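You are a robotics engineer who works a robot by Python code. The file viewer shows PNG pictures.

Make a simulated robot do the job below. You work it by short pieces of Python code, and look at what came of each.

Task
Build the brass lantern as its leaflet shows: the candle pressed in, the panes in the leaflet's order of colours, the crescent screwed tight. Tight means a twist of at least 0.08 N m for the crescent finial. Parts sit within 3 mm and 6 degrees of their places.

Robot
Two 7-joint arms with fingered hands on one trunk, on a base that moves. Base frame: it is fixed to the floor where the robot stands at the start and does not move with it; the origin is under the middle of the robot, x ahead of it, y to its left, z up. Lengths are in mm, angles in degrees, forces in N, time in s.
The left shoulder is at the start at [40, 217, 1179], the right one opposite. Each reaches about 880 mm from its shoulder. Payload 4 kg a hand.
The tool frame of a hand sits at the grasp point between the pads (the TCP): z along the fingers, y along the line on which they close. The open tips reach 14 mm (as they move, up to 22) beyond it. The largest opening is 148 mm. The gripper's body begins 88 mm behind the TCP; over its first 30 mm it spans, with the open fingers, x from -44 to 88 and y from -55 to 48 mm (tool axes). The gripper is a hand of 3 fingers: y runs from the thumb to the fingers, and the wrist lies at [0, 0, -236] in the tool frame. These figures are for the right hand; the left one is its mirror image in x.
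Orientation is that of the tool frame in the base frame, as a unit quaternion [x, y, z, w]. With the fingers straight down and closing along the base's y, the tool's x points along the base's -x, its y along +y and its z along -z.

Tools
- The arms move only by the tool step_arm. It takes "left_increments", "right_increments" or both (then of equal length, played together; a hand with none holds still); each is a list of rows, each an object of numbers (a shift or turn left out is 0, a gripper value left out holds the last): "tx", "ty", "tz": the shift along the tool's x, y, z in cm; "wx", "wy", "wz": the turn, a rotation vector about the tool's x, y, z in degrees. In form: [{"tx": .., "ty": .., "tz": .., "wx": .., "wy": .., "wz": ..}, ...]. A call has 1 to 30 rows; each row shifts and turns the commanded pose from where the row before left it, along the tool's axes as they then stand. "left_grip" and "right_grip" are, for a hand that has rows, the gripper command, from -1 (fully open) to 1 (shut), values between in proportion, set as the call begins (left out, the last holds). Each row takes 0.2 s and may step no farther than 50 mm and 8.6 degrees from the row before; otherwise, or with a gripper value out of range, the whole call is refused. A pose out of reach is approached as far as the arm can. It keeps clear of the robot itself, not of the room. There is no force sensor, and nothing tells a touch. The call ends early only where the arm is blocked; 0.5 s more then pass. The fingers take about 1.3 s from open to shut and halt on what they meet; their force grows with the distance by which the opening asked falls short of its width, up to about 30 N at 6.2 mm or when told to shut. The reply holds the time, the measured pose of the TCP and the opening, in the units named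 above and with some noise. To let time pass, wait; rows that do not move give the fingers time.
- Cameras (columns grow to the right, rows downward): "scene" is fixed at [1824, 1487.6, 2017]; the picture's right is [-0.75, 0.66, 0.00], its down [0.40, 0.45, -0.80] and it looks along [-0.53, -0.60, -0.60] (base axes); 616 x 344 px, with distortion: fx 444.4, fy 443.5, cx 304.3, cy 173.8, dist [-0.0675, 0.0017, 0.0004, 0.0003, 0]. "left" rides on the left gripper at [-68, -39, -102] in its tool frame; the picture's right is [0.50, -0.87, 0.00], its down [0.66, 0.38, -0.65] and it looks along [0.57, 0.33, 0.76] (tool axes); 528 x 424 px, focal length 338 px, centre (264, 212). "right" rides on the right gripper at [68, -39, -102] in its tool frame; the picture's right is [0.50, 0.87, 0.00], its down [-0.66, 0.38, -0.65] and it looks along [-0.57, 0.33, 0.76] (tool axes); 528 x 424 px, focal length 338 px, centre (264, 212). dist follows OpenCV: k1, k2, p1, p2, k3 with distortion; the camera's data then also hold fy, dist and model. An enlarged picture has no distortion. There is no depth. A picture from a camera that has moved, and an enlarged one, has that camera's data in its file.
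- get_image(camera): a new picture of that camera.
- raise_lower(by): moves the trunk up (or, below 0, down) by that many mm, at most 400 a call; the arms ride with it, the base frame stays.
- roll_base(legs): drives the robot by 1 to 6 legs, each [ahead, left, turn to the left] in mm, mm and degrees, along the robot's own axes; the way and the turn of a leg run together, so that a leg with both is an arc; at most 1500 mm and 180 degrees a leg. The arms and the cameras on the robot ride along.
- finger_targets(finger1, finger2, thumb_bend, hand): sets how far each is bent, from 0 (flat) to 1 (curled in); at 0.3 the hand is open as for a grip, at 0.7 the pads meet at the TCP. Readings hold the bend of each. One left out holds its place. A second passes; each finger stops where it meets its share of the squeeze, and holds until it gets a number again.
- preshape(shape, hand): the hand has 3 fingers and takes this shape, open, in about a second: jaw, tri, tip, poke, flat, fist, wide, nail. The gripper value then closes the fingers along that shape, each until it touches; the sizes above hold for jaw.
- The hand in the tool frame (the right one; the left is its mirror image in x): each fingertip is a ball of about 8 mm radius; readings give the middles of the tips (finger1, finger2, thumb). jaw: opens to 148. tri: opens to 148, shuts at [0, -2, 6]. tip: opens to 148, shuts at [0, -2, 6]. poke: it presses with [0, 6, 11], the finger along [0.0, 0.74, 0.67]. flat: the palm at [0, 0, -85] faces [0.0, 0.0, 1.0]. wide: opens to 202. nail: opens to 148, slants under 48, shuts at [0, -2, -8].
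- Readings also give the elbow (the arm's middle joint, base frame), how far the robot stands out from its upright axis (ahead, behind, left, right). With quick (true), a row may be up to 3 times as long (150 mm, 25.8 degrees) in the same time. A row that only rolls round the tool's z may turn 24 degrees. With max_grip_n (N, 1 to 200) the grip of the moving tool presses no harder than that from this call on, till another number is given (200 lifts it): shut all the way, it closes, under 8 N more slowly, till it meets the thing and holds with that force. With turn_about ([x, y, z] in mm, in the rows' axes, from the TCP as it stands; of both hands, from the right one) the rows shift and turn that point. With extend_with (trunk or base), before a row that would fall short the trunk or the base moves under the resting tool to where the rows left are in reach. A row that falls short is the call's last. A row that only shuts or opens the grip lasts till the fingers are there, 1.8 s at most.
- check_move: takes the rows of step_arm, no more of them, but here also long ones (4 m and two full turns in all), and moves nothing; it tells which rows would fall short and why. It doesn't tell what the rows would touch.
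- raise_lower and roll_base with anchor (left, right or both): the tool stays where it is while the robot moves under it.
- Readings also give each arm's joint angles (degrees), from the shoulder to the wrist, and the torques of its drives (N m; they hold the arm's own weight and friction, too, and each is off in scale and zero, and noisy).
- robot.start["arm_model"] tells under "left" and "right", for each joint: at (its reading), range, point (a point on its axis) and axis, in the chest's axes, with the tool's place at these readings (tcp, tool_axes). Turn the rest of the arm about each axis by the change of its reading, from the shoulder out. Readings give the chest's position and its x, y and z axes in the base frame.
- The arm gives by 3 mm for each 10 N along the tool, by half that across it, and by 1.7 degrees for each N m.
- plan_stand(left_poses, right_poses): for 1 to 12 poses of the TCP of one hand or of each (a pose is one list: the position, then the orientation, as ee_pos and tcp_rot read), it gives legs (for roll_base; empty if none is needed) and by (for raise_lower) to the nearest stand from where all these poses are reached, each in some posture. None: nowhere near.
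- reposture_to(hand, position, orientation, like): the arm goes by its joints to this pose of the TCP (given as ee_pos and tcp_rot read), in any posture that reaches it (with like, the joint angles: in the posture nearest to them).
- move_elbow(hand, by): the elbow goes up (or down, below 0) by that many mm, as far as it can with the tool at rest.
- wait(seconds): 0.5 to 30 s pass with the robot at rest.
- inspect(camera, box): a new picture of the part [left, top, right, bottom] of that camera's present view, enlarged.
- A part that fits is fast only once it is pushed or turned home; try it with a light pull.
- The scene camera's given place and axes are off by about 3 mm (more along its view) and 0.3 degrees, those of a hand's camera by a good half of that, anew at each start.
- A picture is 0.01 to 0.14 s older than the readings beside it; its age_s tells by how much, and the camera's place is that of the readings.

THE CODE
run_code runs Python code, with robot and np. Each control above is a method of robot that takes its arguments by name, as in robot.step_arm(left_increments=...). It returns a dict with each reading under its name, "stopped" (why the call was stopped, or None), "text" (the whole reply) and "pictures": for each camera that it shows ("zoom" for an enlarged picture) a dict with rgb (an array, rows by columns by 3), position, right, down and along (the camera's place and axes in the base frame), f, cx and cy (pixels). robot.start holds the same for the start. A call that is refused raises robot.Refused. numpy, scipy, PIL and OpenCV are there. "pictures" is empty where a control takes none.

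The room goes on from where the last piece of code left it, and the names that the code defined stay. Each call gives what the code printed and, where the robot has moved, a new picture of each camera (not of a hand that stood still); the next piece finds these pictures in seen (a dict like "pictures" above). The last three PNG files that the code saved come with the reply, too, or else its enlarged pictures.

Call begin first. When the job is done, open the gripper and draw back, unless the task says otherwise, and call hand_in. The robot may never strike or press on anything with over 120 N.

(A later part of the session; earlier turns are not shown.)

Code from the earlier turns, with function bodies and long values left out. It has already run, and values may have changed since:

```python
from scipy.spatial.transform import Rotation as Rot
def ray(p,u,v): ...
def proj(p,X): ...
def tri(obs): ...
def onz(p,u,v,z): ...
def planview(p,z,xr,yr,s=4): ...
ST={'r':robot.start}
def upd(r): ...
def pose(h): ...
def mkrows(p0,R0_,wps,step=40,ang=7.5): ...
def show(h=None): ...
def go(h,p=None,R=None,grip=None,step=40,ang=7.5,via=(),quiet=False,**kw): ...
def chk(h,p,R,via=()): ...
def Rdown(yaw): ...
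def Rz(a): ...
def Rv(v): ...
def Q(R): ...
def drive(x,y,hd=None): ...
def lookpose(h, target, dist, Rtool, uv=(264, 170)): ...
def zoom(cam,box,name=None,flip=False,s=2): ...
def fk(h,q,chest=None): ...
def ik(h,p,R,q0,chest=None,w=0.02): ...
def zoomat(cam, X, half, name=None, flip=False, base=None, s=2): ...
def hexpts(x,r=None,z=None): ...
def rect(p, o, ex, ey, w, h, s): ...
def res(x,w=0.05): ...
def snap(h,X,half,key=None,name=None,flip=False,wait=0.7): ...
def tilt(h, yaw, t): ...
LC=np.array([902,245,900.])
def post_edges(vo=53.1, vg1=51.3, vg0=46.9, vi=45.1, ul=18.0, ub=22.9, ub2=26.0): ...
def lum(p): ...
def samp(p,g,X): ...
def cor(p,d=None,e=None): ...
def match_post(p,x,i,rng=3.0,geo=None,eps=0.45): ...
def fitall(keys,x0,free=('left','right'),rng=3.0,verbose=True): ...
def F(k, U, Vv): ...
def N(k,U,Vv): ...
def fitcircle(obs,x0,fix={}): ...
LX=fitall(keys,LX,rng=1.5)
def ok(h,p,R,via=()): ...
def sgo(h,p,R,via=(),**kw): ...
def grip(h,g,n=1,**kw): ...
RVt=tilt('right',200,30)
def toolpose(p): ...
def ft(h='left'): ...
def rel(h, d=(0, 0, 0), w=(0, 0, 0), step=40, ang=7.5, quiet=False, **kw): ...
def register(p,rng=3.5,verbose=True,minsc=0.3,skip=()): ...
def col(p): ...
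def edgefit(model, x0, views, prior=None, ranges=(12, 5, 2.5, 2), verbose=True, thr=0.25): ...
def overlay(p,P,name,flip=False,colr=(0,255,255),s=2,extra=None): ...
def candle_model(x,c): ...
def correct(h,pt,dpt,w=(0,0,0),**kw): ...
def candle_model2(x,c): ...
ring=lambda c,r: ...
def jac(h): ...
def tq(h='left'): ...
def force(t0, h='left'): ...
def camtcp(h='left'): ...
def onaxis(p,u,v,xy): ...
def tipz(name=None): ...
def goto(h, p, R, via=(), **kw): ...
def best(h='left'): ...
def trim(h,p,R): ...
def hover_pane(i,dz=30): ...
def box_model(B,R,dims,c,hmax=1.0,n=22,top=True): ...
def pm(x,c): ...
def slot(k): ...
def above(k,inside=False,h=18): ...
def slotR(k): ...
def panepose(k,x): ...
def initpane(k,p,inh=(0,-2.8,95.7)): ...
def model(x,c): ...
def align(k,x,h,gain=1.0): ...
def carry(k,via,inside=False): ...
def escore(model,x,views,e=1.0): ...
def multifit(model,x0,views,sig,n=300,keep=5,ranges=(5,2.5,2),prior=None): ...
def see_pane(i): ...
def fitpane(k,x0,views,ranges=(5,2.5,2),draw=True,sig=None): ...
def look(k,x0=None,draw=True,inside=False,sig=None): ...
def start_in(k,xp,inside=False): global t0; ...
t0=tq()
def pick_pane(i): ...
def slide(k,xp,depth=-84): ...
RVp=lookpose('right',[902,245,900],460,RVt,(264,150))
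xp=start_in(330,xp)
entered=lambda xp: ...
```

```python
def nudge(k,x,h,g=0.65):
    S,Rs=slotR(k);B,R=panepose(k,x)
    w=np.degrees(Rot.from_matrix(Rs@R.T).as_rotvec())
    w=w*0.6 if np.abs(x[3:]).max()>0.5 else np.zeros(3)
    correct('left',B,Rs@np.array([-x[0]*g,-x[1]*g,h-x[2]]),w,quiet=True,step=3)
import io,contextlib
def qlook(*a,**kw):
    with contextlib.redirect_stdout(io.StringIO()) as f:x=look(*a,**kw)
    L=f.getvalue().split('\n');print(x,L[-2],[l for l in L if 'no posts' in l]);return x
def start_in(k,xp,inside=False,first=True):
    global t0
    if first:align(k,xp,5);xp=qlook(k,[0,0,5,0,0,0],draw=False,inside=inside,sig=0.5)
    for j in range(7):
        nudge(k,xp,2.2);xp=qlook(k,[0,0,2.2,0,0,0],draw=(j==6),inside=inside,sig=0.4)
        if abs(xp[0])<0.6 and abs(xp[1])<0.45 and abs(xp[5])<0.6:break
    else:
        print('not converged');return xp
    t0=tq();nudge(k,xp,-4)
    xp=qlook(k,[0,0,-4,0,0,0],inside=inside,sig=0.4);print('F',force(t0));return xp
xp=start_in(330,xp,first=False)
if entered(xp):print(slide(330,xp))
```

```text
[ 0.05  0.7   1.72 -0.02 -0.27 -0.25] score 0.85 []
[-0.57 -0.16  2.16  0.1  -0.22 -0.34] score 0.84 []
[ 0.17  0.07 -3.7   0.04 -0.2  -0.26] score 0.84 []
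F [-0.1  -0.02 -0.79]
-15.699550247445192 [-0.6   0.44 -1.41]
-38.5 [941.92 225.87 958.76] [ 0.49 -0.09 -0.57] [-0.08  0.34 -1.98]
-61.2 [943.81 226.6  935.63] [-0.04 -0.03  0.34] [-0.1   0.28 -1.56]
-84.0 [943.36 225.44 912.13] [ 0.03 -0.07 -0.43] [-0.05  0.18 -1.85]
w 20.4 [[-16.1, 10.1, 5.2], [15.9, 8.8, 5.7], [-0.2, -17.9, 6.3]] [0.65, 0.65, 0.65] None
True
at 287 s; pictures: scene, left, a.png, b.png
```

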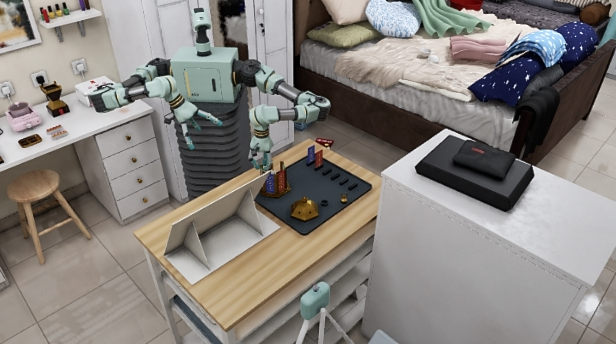

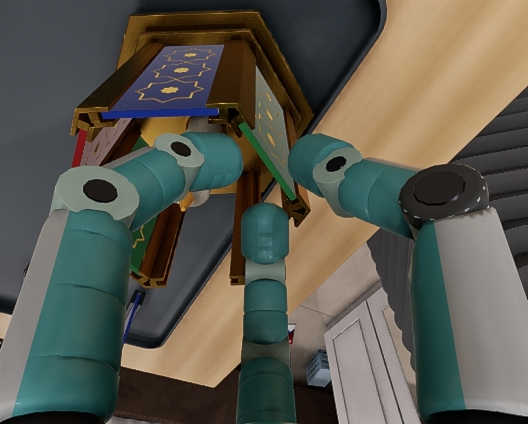

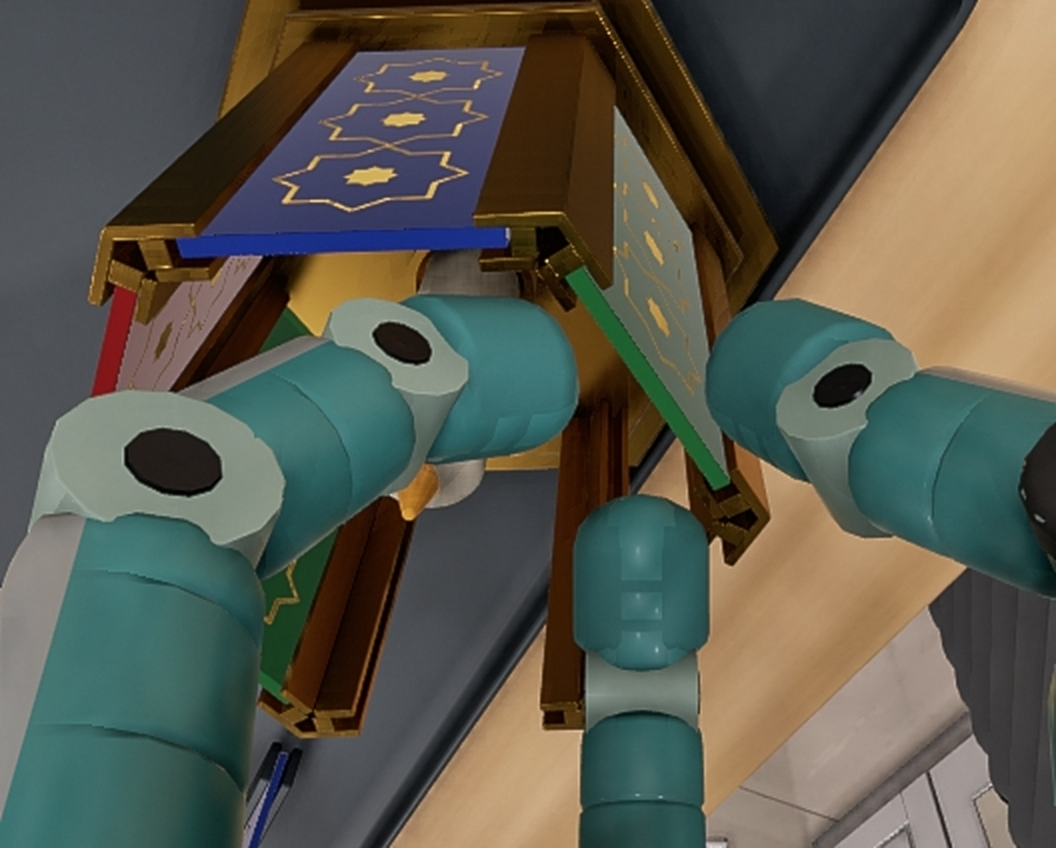

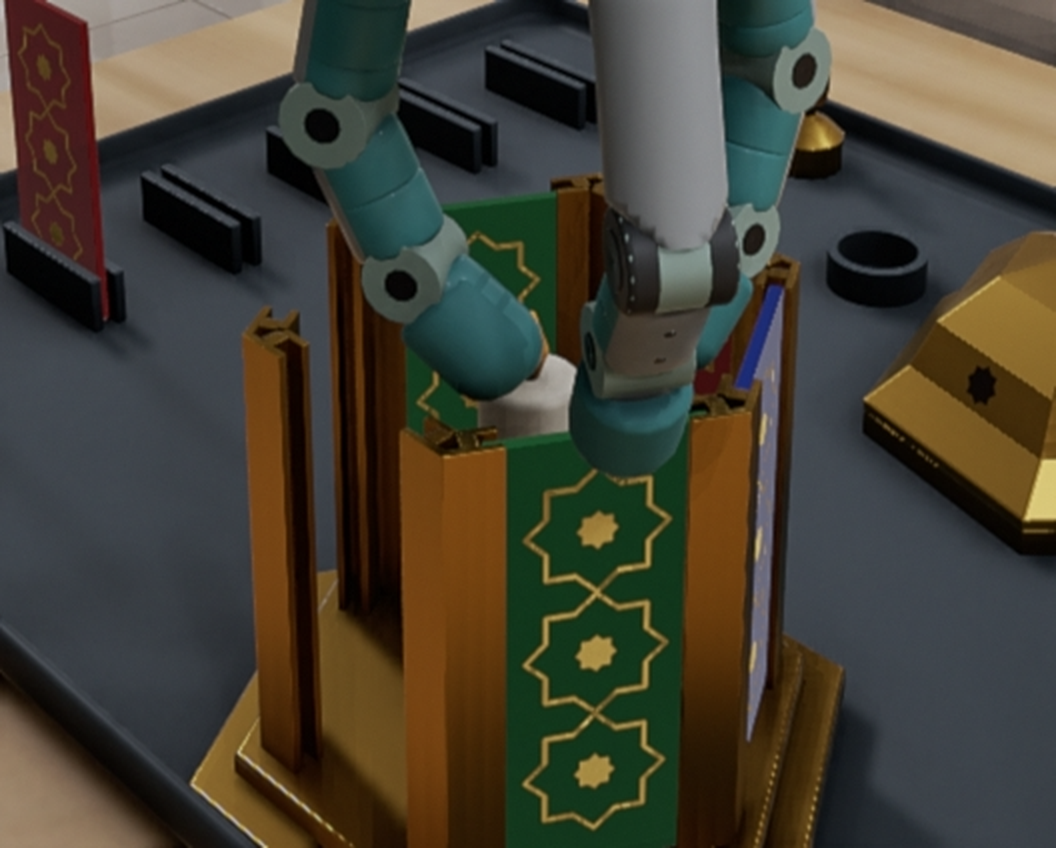

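```python
rel('left',[0,0,45],step=15,quiet=True)
RVt=tilt('right',200,36);RVp=lookpose('right',[902,245,900],490,RVt,(264,160));r=sgo('right',RVp,RVt)
p,R=pose('right');print([p+R@np.array(t) for t in ST['r']['right_fingertips']])
if pick_pane(1):
    carry(270,[([780,270,1026],Rdown(185))])
    xp=look(270)
show('left')
```

```text
err [ 1.39  0.74 -1.51] ang [0.08 0.4  0.  ]
right [1155.9   34.2 1046. ] z [-0.455, 0.38, -0.805] y [-0.865, -0.403, 0.299] w 147.5 q [85.3, 32.3, -72.6, 116.9, -103.8, 82.0, 85.7] elbow [1406.2, -285.7, 1166.0]
t 288.8 base [874.3, -272.6, 44.9] chest [878.5, -265.0, 1181.1] stopped None
[array([1132.61,  -39.29, 1017.06]), array([1102.76,   79.15, 1090.65]), array([1224.12,   69.92, 1016.59])]
trim [-1.05 -0.78  1.31] [-0.19  0.15 -0.01]
multi [0.8, 0.8, 0.8, 0.8, 0.8]
fit [651.12 264.3    3.49] med res 0.06 n [117] of [141]
pane top in tool [-1.09 -3.89 27.47]
w 18.9 [[-15.8, 9.4, 6.3], [15.8, 9.5, 5.4], [0.5, -17.4, 5.6]] [0.65, 0.65, 0.65] None
w 0.3 [[-7.9, 6.6, 5.6], [5.9, 5.7, 5.4], [-0.8, -9.0, 6.7]] [0.69, 0.7, 0.7] None
w 0.7 [[-6.1, 5.5, 4.9], [5.5, 4.9, 4.8], [-0.2, -7.5, 5.6]] tq [1.47, 11.49, 5.78, 0.17, 0.12, 0.08, 0.0]
(array([-4.1 , -1.47, -5.27]), array([-0.06, -0.12, -0.45]))
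reg left [-0.11  0.9  -0.18  0.04  0.   -0.08] [(0, 0.62), (1, 0.51)] 0.03
reg right [ 0.06  0.1   0.02  0.01 -0.   -0.01] [(4, 0.47)] 0.0
init [ 2.03  1.44 17.55  0.    0.    0.  ]
multi [0.83, 0.83, 0.83, 0.83, 0.83, 0.83]
fit [ 2.56 -5.58 17.54 -3.46 -0.73 -0.11] med res 0.082 n [117, 91] of [141, 91]
score 0.83
left [ 903.8  198.3 1016.4] z [0.0, 0.0, -1.0] y [-0.078, 0.997, 0.0] w 0.9 q [78.3, 65.4, -58.8, 131.7, -133.3, 139.2, -117.3] elbow [647.8, 263.2, 1161.2]
t 309.6 base [874.3, -272.6, 44.9] chest [879.9, -265.2, 1180.4] stopped None
at 310 s; pictures: scene, right, left, c.png, a.png, b.png
```

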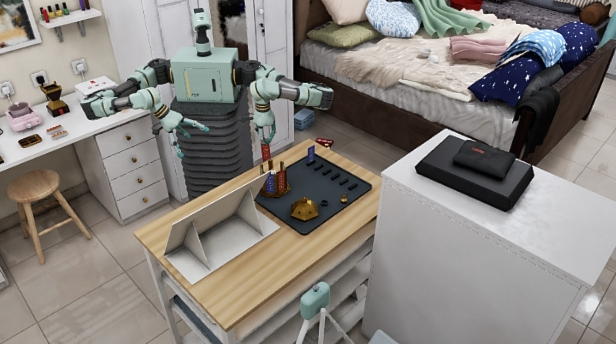

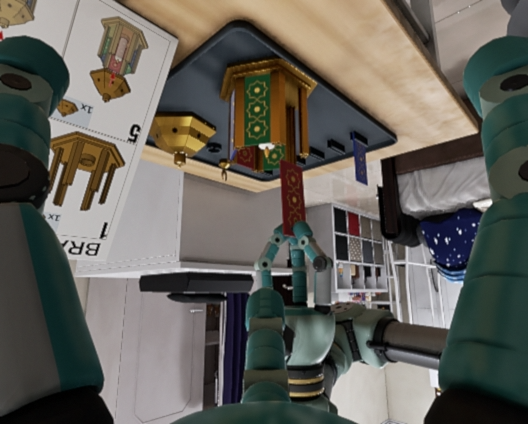

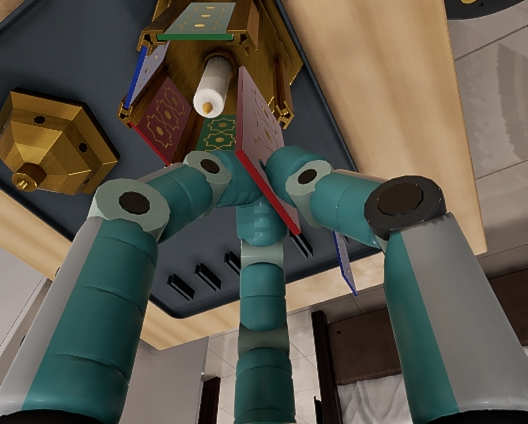

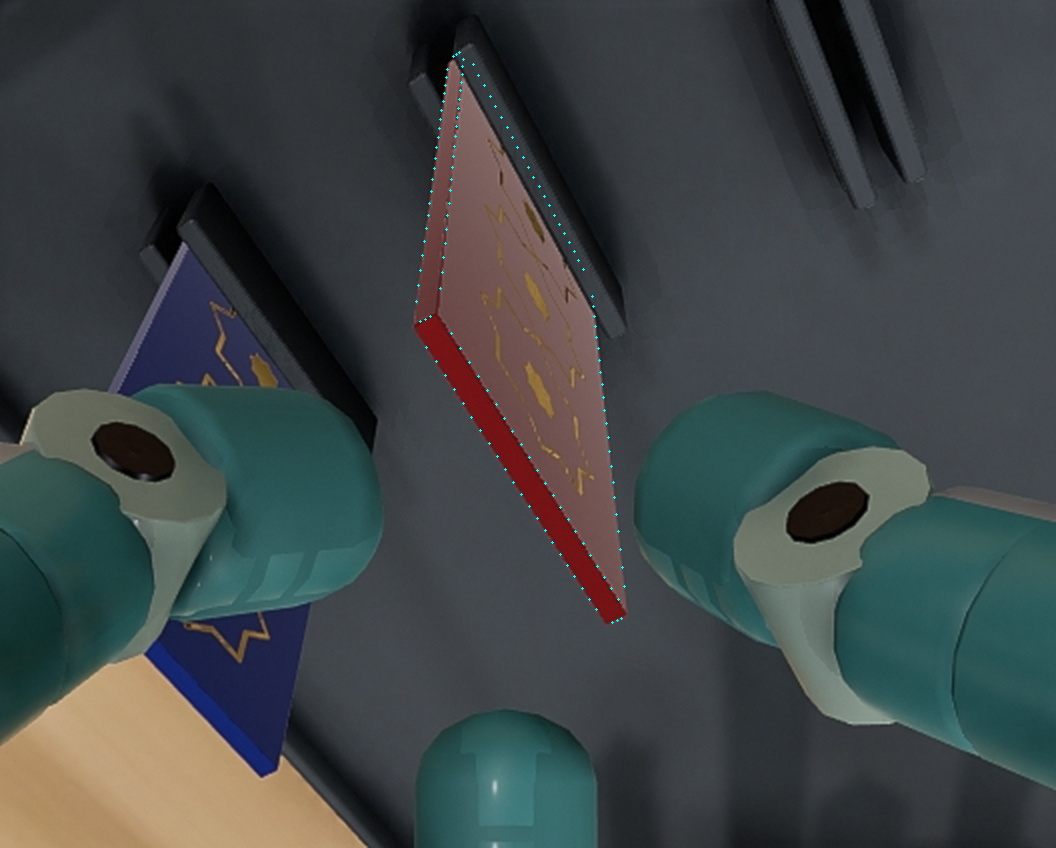

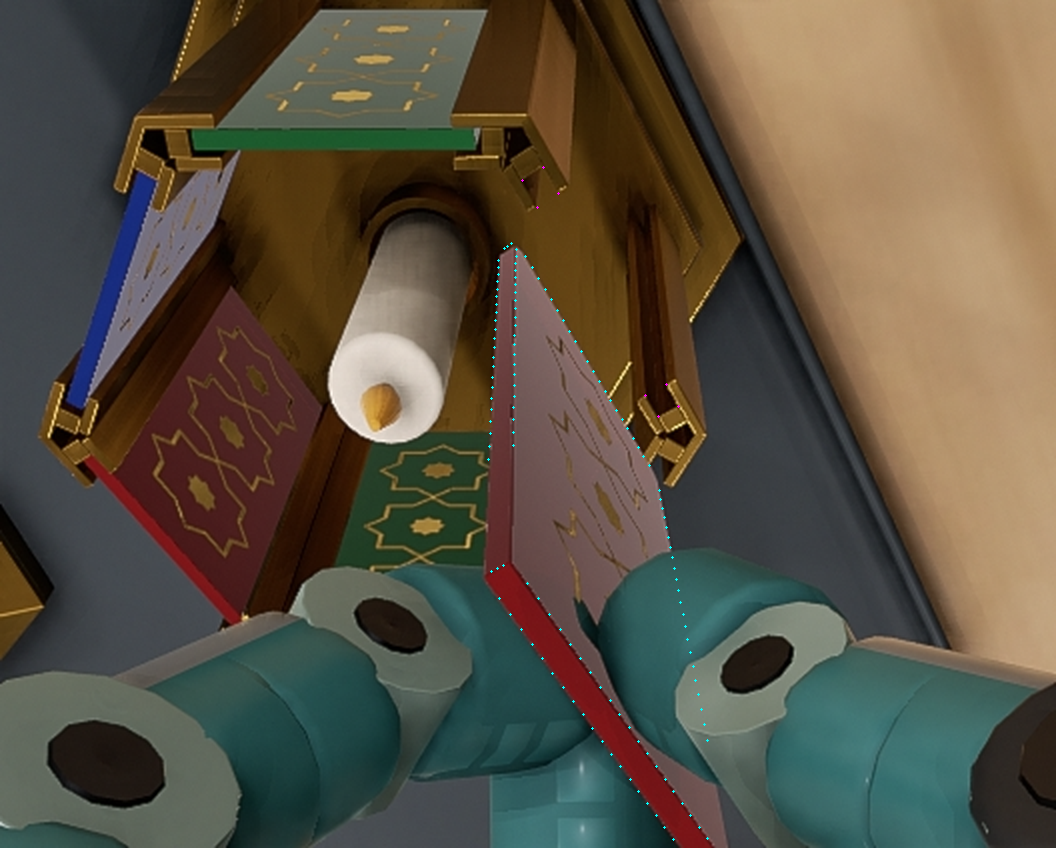

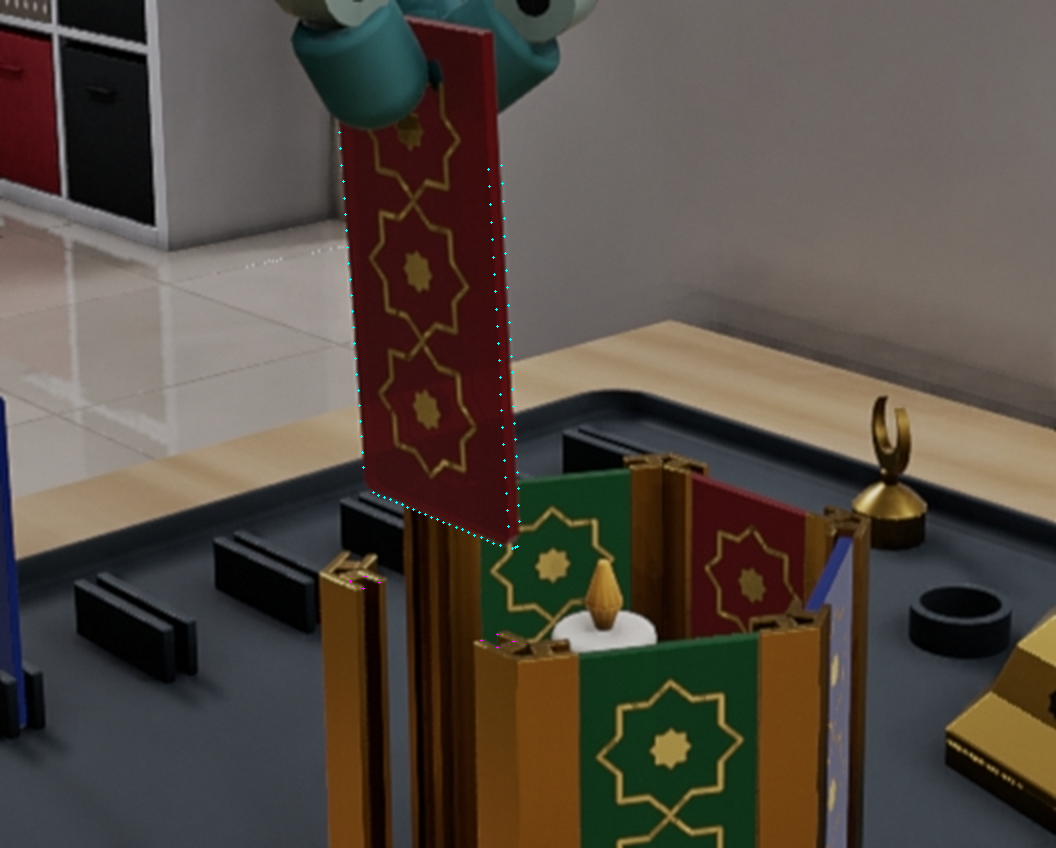

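```python
def look(k,x0=None,draw=True,inside=False,sig=None):
    S,n,a=slot(k);i=(k-30)//60
    z=snap('left',(3*S+LX[:3])/4+[0,0,25],66,'G1',None,False)
    z2=snap('right',(S+LX[:3])/2+[0,0,32],85,'G2',None,True,wait=0)
    register(z,minsc=0.28,skip=((i+3)%6,(i+4)%6,(i+5)%6) if inside else (i,(i-1)%6,(i-2)%6));register(z2,minsc=0.25)
    if x0 is None:x0=initpane(k,z,(0,-2.8,96.5));print('init',x0);sig=1.8
    return fitpane(k,np.array(x0,float),[z,z2],draw=draw,sig=sig)
align(270,xp,5);xp=look(270,[0,0,5,0,0,0],draw=False,sig=0.5)
xp=start_in(270,xp,first=False)
```

```text
reg left [-1.22  0.33  0.42  0.05  0.07 -0.12] [(0, 0.55), (1, 0.46)] 0.07
reg right [-0.06  0.15 -0.19 -0.06  0.06 -0.06] [(0, 0.28), (4, 0.43)] 0.04
multi [0.85, 0.85, 0.85, 0.85, 0.85, 0.85]
fit [-0.1  -0.46  5.23 -0.17 -0.14 -0.1 ] med res 0.086 n [125, 91] of [141, 91]
score 0.85
[ 0.31  0.15  2.47 -0.18 -0.14 -0.12] score 0.85 []
[ 0.2   0.26 -4.13 -0.22  0.04 -0.12] score 0.84 []
F [-0.07 -0.05  0.57]
at 314 s; pictures: scene, left, a.png, b.png
```

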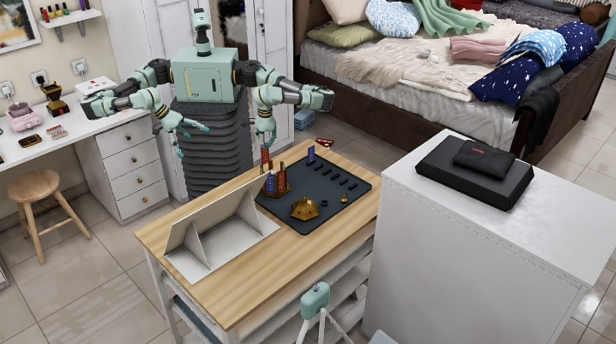

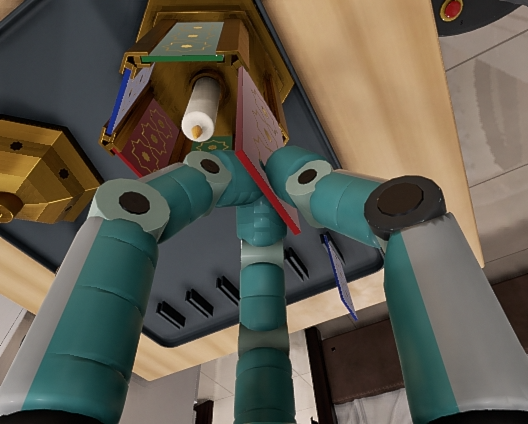

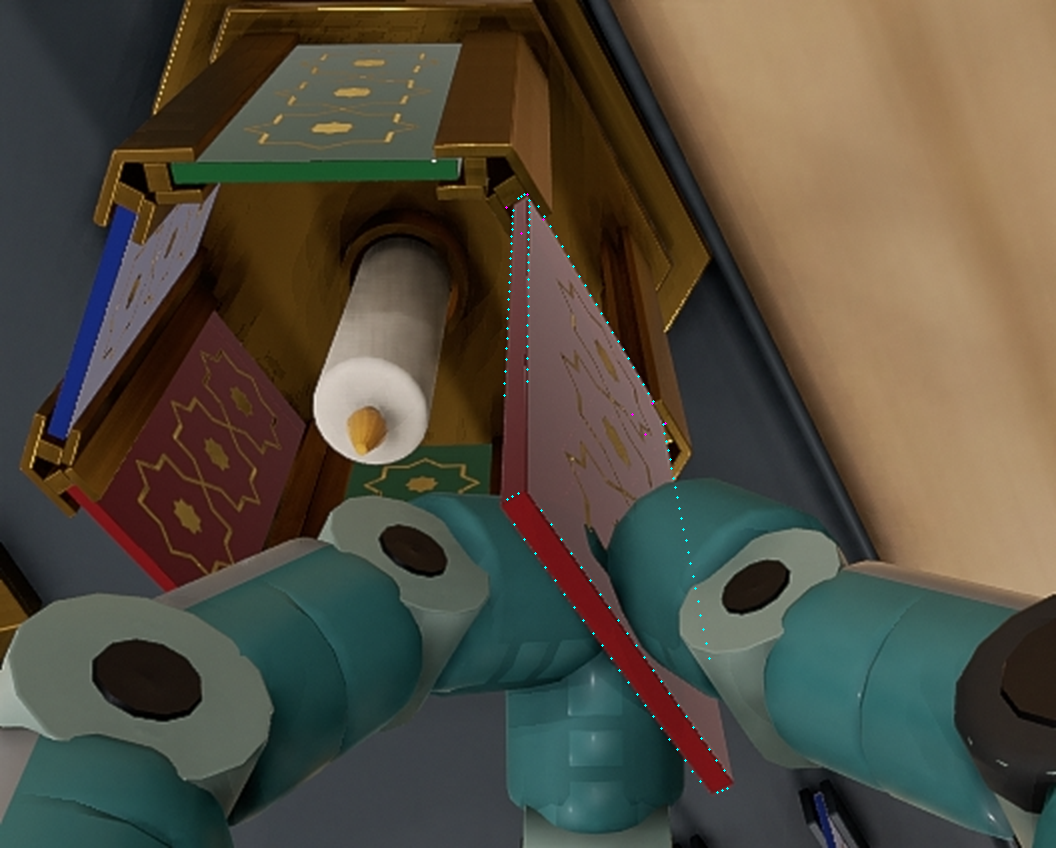

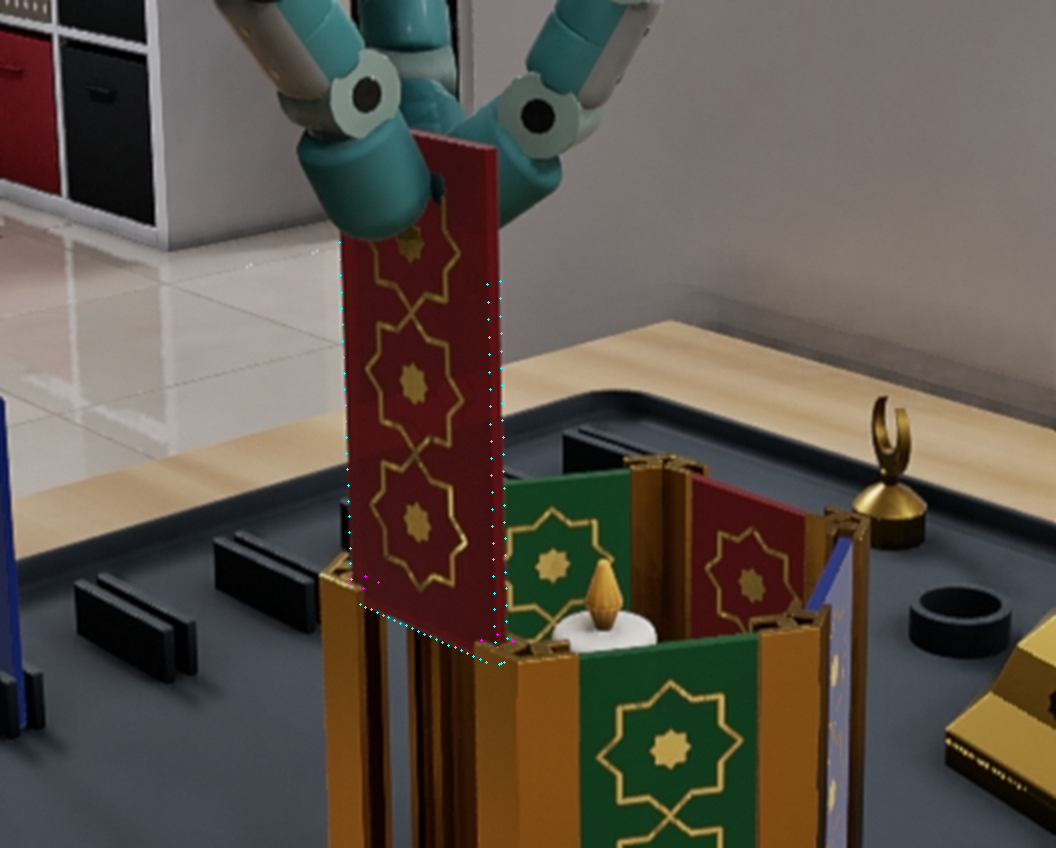

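```python
if entered(xp):print(slide(270,xp))
```

```text
-16.131734638469332 [ 0.17  0.06 -1.59]
-38.8 [905.1  199.57 960.65] [-0.22  0.4  -0.17] [-0.04  0.45 -1.67]
-61.4 [904.48 198.76 936.96] [-0.51  0.03  0.02] [-0.55  0.47 -1.59]
-84.0 [905.17 199.14 915.36] [-0.41  0.44  0.37] [-0.91  0.86 -1.01]
w 20.7 [[-15.6, 9.0, 6.1], [15.2, 8.2, 6.1], [-0.1, -17.8, 6.6]] [0.65, 0.65, 0.64] None
True
at 322 s; pictures: scene, left, a.png, b.png
```

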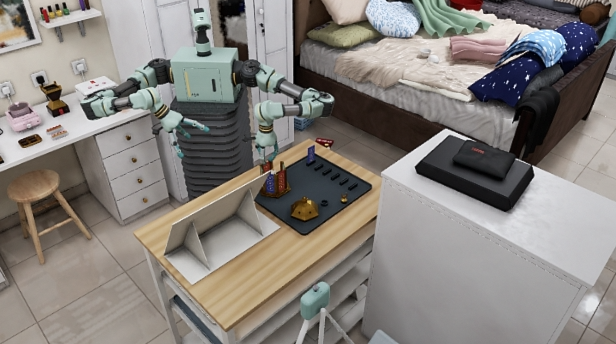

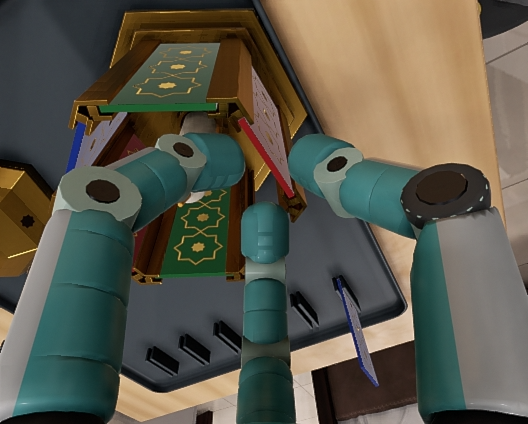

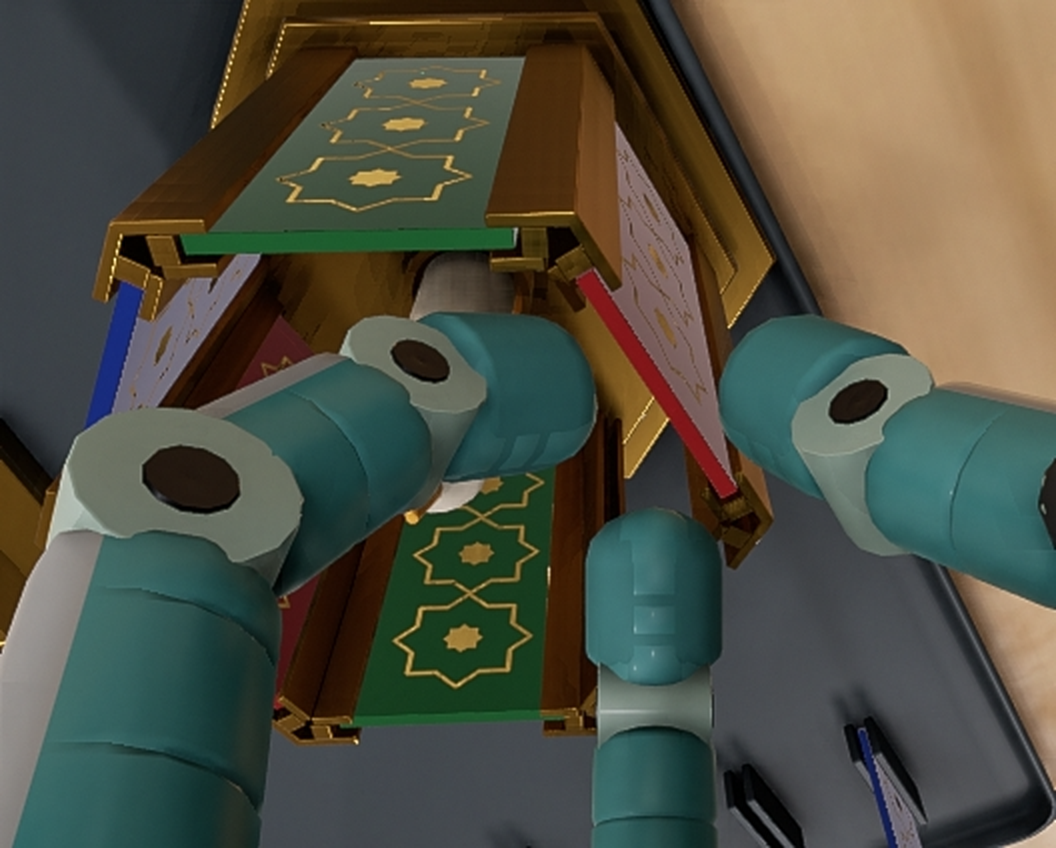

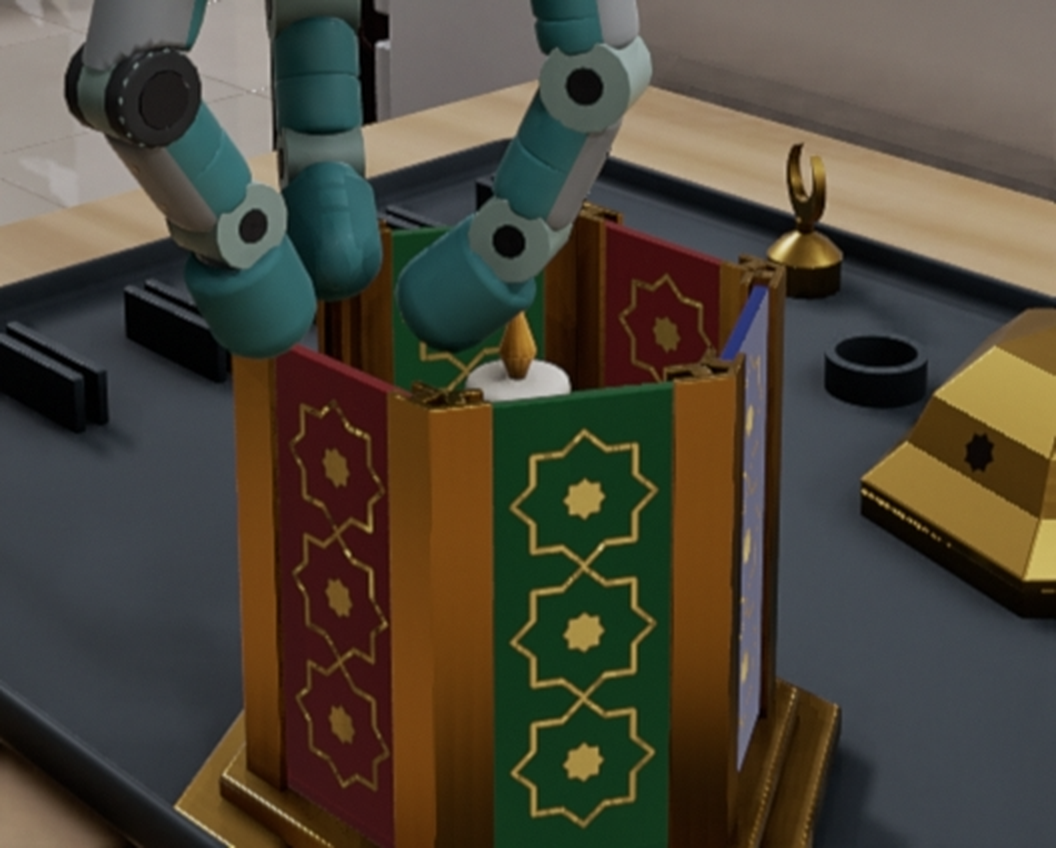

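```python
rel('left',[0,0,45],step=15,quiet=True)
goto('left',[800,250,975],Rdown(190))
RVt=tilt('right',200,28);RVp=lookpose('right',[902,245,900],400,RVt,(264,150));r=sgo('right',RVp,RVt,quiet=True)
def look(k,x0=None,draw=True,inside=False,sig=None):
    S,n,a=slot(k);i=(k-30)//60
    z=snap('left',(3*S+LX[:3])/4+[0,0,25],66,'G1',None,False)
    z2=snap('right',(S+LX[:3])/2+[0,0,32],85,'G2',None,True,wait=0)
    register(z,minsc=0.36,skip=((i+4)%6,(i+5)%6) if inside else (i,(i-1)%6,(i-2)%6));register(z2,minsc=0.28)
    if x0 is None:x0=initpane(k,z,(0,-2.8,96.5));print('init',x0);sig=1.8
    return fitpane(k,np.array(x0,float),[z,z2],draw=draw,sig=sig)
if pick_pane(0):
    carry(210,[],inside=True)
    xp=look(210,inside=True)
show('left')
```

```text
trim [-0.45 -0.44 -0.33] [-0.02  0.17 -0.12]
multi [0.78, 0.78, 0.78, 0.78, 0.78]
fit [654.02 213.1    3.64] med res 0.059 n [118] of [141]
pane top in tool [-0.23 -3.43 28.38]
w 18.5 [[-13.6, 8.5, 5.7], [13.9, 7.7, 6.0], [-0.3, -16.6, 6.1]] [0.66, 0.66, 0.65] None
w 4.2 [[-5.6, 3.7, 5.8], [7.3, 4.6, 5.3], [0.2, -11.0, 5.9]] [0.7, 0.7, 0.68] None
w 3.8 [[-6.0, 4.6, 5.5], [5.7, 5.0, 3.6], [0.1, -8.6, 5.7]] tq [-0.22, 10.97, 5.17, 0.76, -0.01, -0.04, 0.01]
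(array([ 0.35, -0.01, -6.82]), array([ 0.24, -0.  ,  0.11]))
reg left [-1.6  -0.16 -0.14 -0.    0.07 -0.02] [(3, 0.49), (5, 0.44)] 0.01
reg right [ 0.02 -0.52 -0.08 -0.08  0.24  0.04] [(0, 0.38), (1, 0.4), (2, 0.31), (3, 0.31)] 0.06
init [-0.14 -0.61 16.88  0.    0.    0.  ]
multi [0.87, 0.87, 0.87, 0.87, 0.87, 0.64]
fit [-1.6   3.44 18.7   2.21  1.   -4.02] med res 0.073 n [122, 90] of [141, 91]
score 0.87
left [ 858.9  216.4 1015.2] z [0.002, -0.005, -1.0] y [-0.826, -0.564, 0.002] w 4.2 q [62.6, 71.6, -41.4, 132.2, -139.9, 146.4, -10.8] elbow [601.9, 243.6, 1143.1]
t 345.3 base [874.3, -272.6, 44.9] chest [878.2, -263.4, 1185.6] stopped None
at 345 s; pictures: scene, right, left, c.png, a.png, b.png
```

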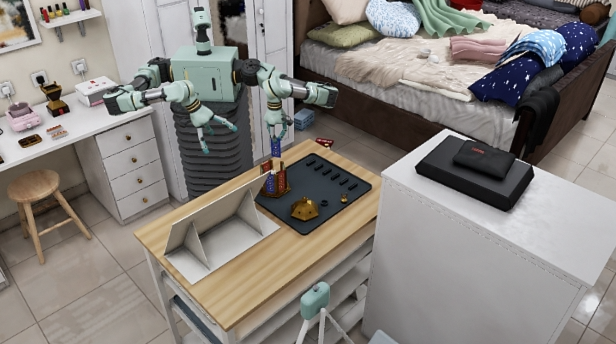

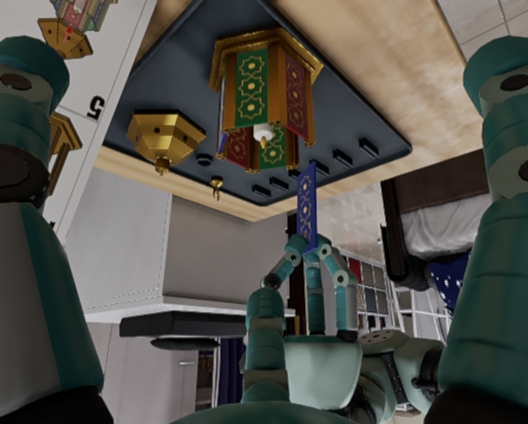

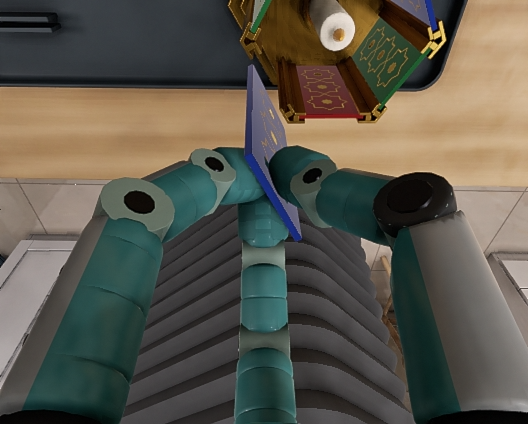

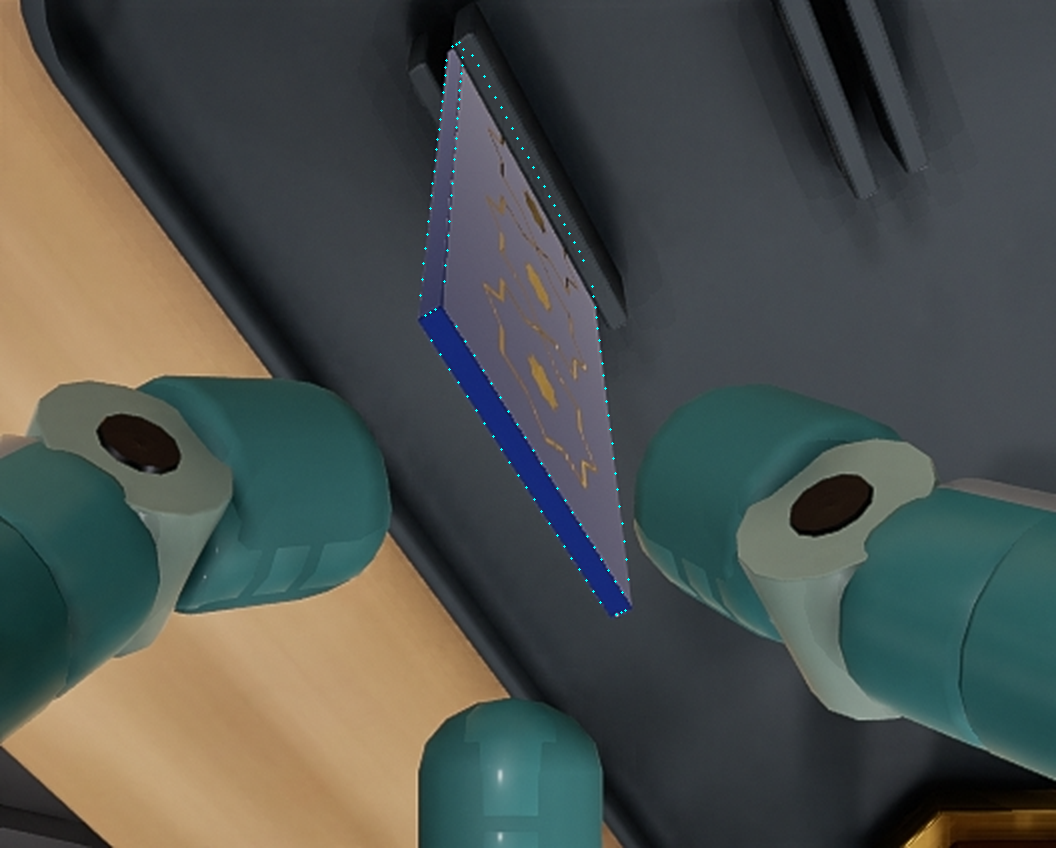

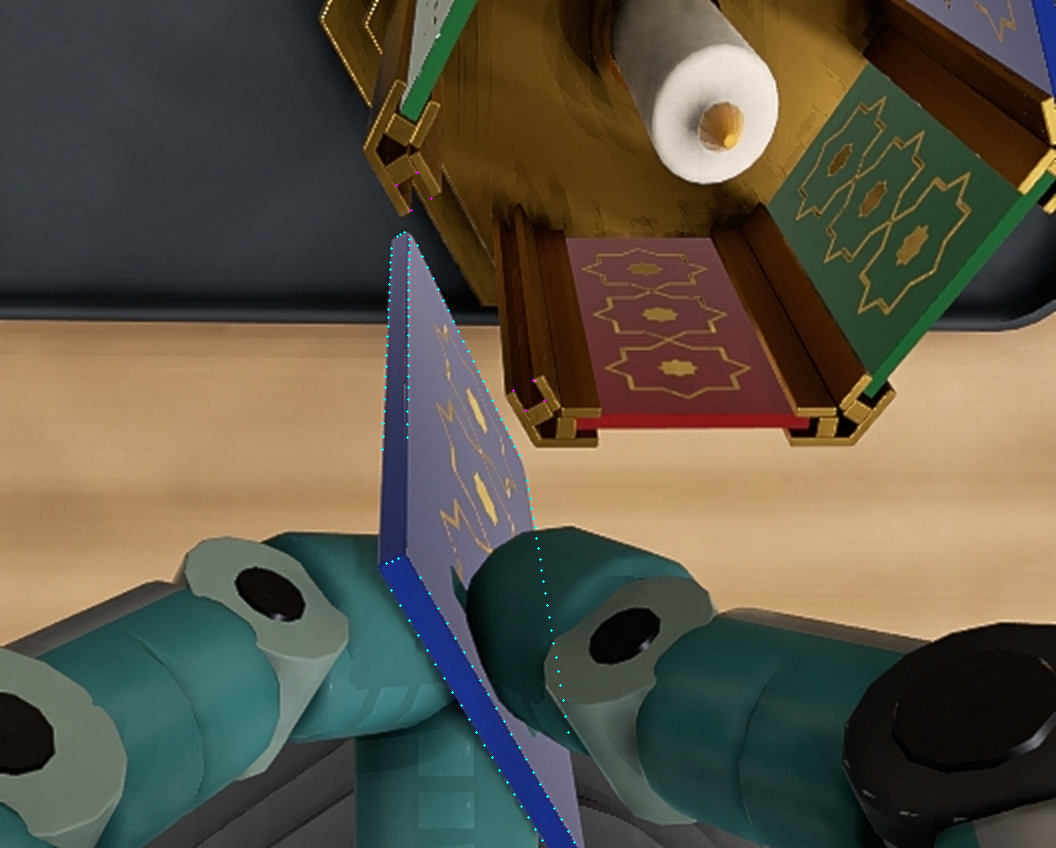

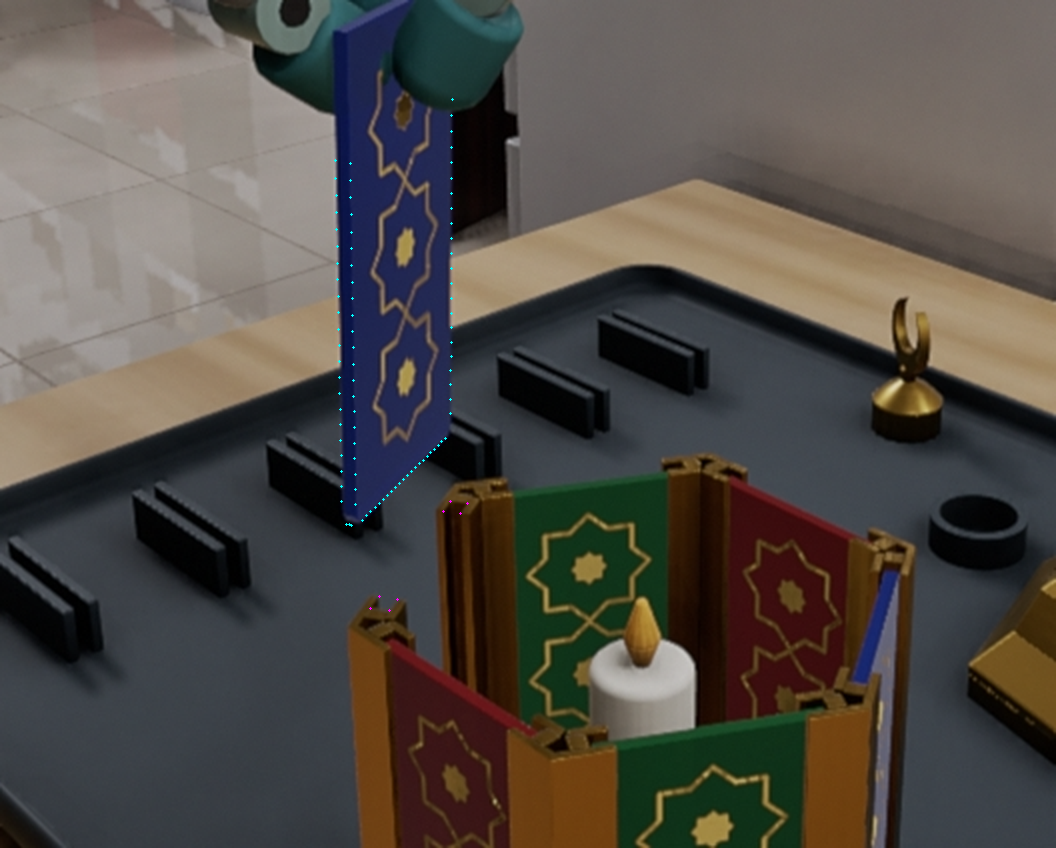

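```python
xp=start_in(210,xp,inside=True)
```

```text
[ 1.31  0.68  5.12 -0.15  0.03 -0.11] score 0.87 []
[-0.57 -0.14  1.68 -0.09  0.16 -0.14] score 0.88 []
[ 0.17 -0.41 -3.72  0.42  0.27 -0.09] score 0.88 []
F [ 0.66 -0.23 -0.31]
at 350 s; pictures: scene, left, a.png, b.png
```

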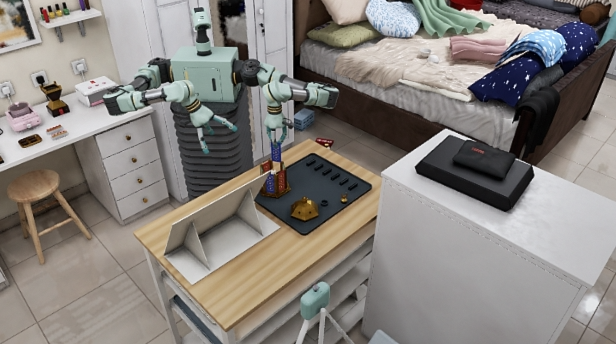

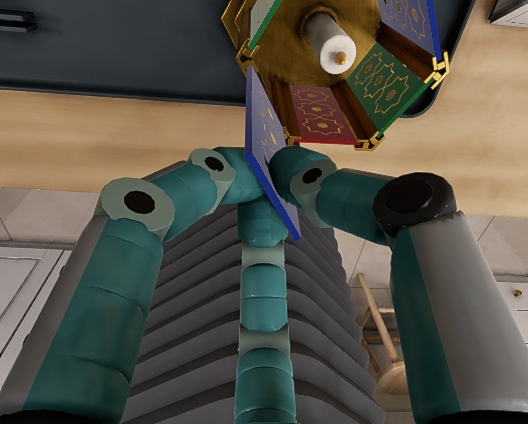

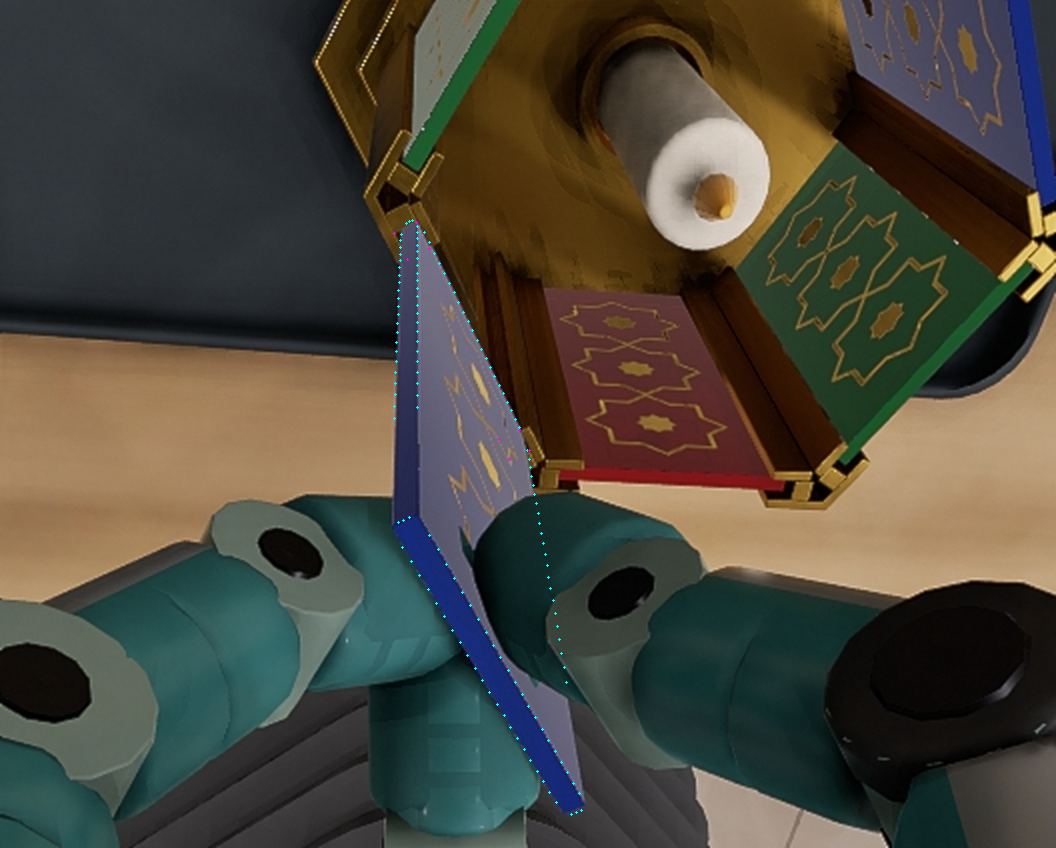

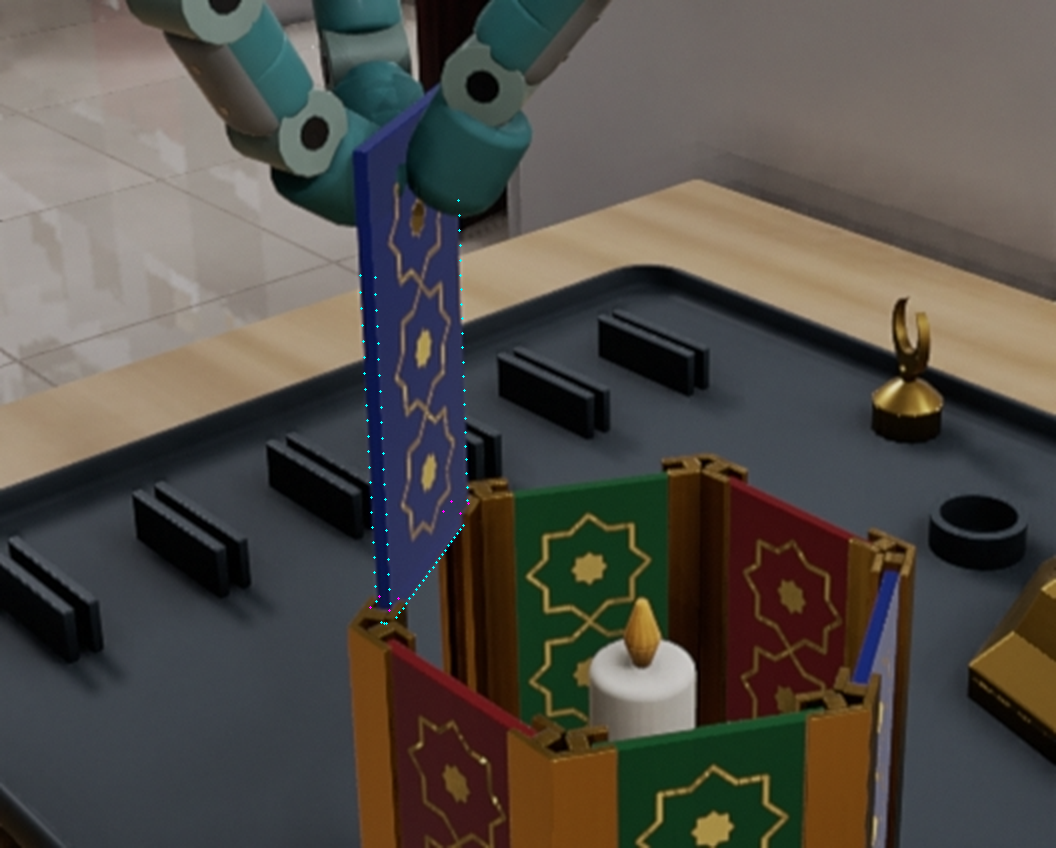

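```python
if entered(xp) and slide(210,xp):
    rel('left',[0,0,40],step=10,quiet=True)
    Rt=tilt('left',250,-15);pt=lookpose('left',LC,230,Rt,(264,130));print(pt)
    goto('left',pt,Rt,grip=-0.2)
    z=snap('left',LC-[0,0,10],72,'T1','a.png')
    z2=snap('right',LX[:3]+[0,0,-40],90,'T2','b.png',True,wait=0)
    register(z);register(z2)
```

```text
-15.72434214820915 [-0.14 -0.21  1.42]
-38.5 [860.1  217.21 958.92] [ 0.24  0.04 -1.8 ] [ 0.12 -0.19 -0.3 ]
-61.2 [860.61 216.56 935.93] [-0.24  0.58  0.42] [-0.12  0.38  0.21]
-84.0 [859.76 216.83 914.1 ] [-0.27 -0.61  1.25] [-0.35 -0.27  1.61]
w 20.3 [[-16.1, 9.7, 5.2], [15.3, 10.5, 5.8], [-0.2, -18.2, 6.4]] [0.65, 0.65, 0.65] None
[ 901.55  245.39 1005.22]
reg left [-0.58 -0.53 -0.29 -0.02  0.04 -0.03] [(0, 0.89), (1, 0.8), (2, 0.54), (3, 0.64), (5, 0.41)] 0.06
reg right [-0.41 -1.02  0.26 -0.1   0.18 -0.02] [(0, 0.38), (1, 0.43), (2, 0.31), (3, 0.46), (4, 0.51), (5, 0.4)] 0.09
at 362 s; pictures: scene, left, a.png, b.png
```

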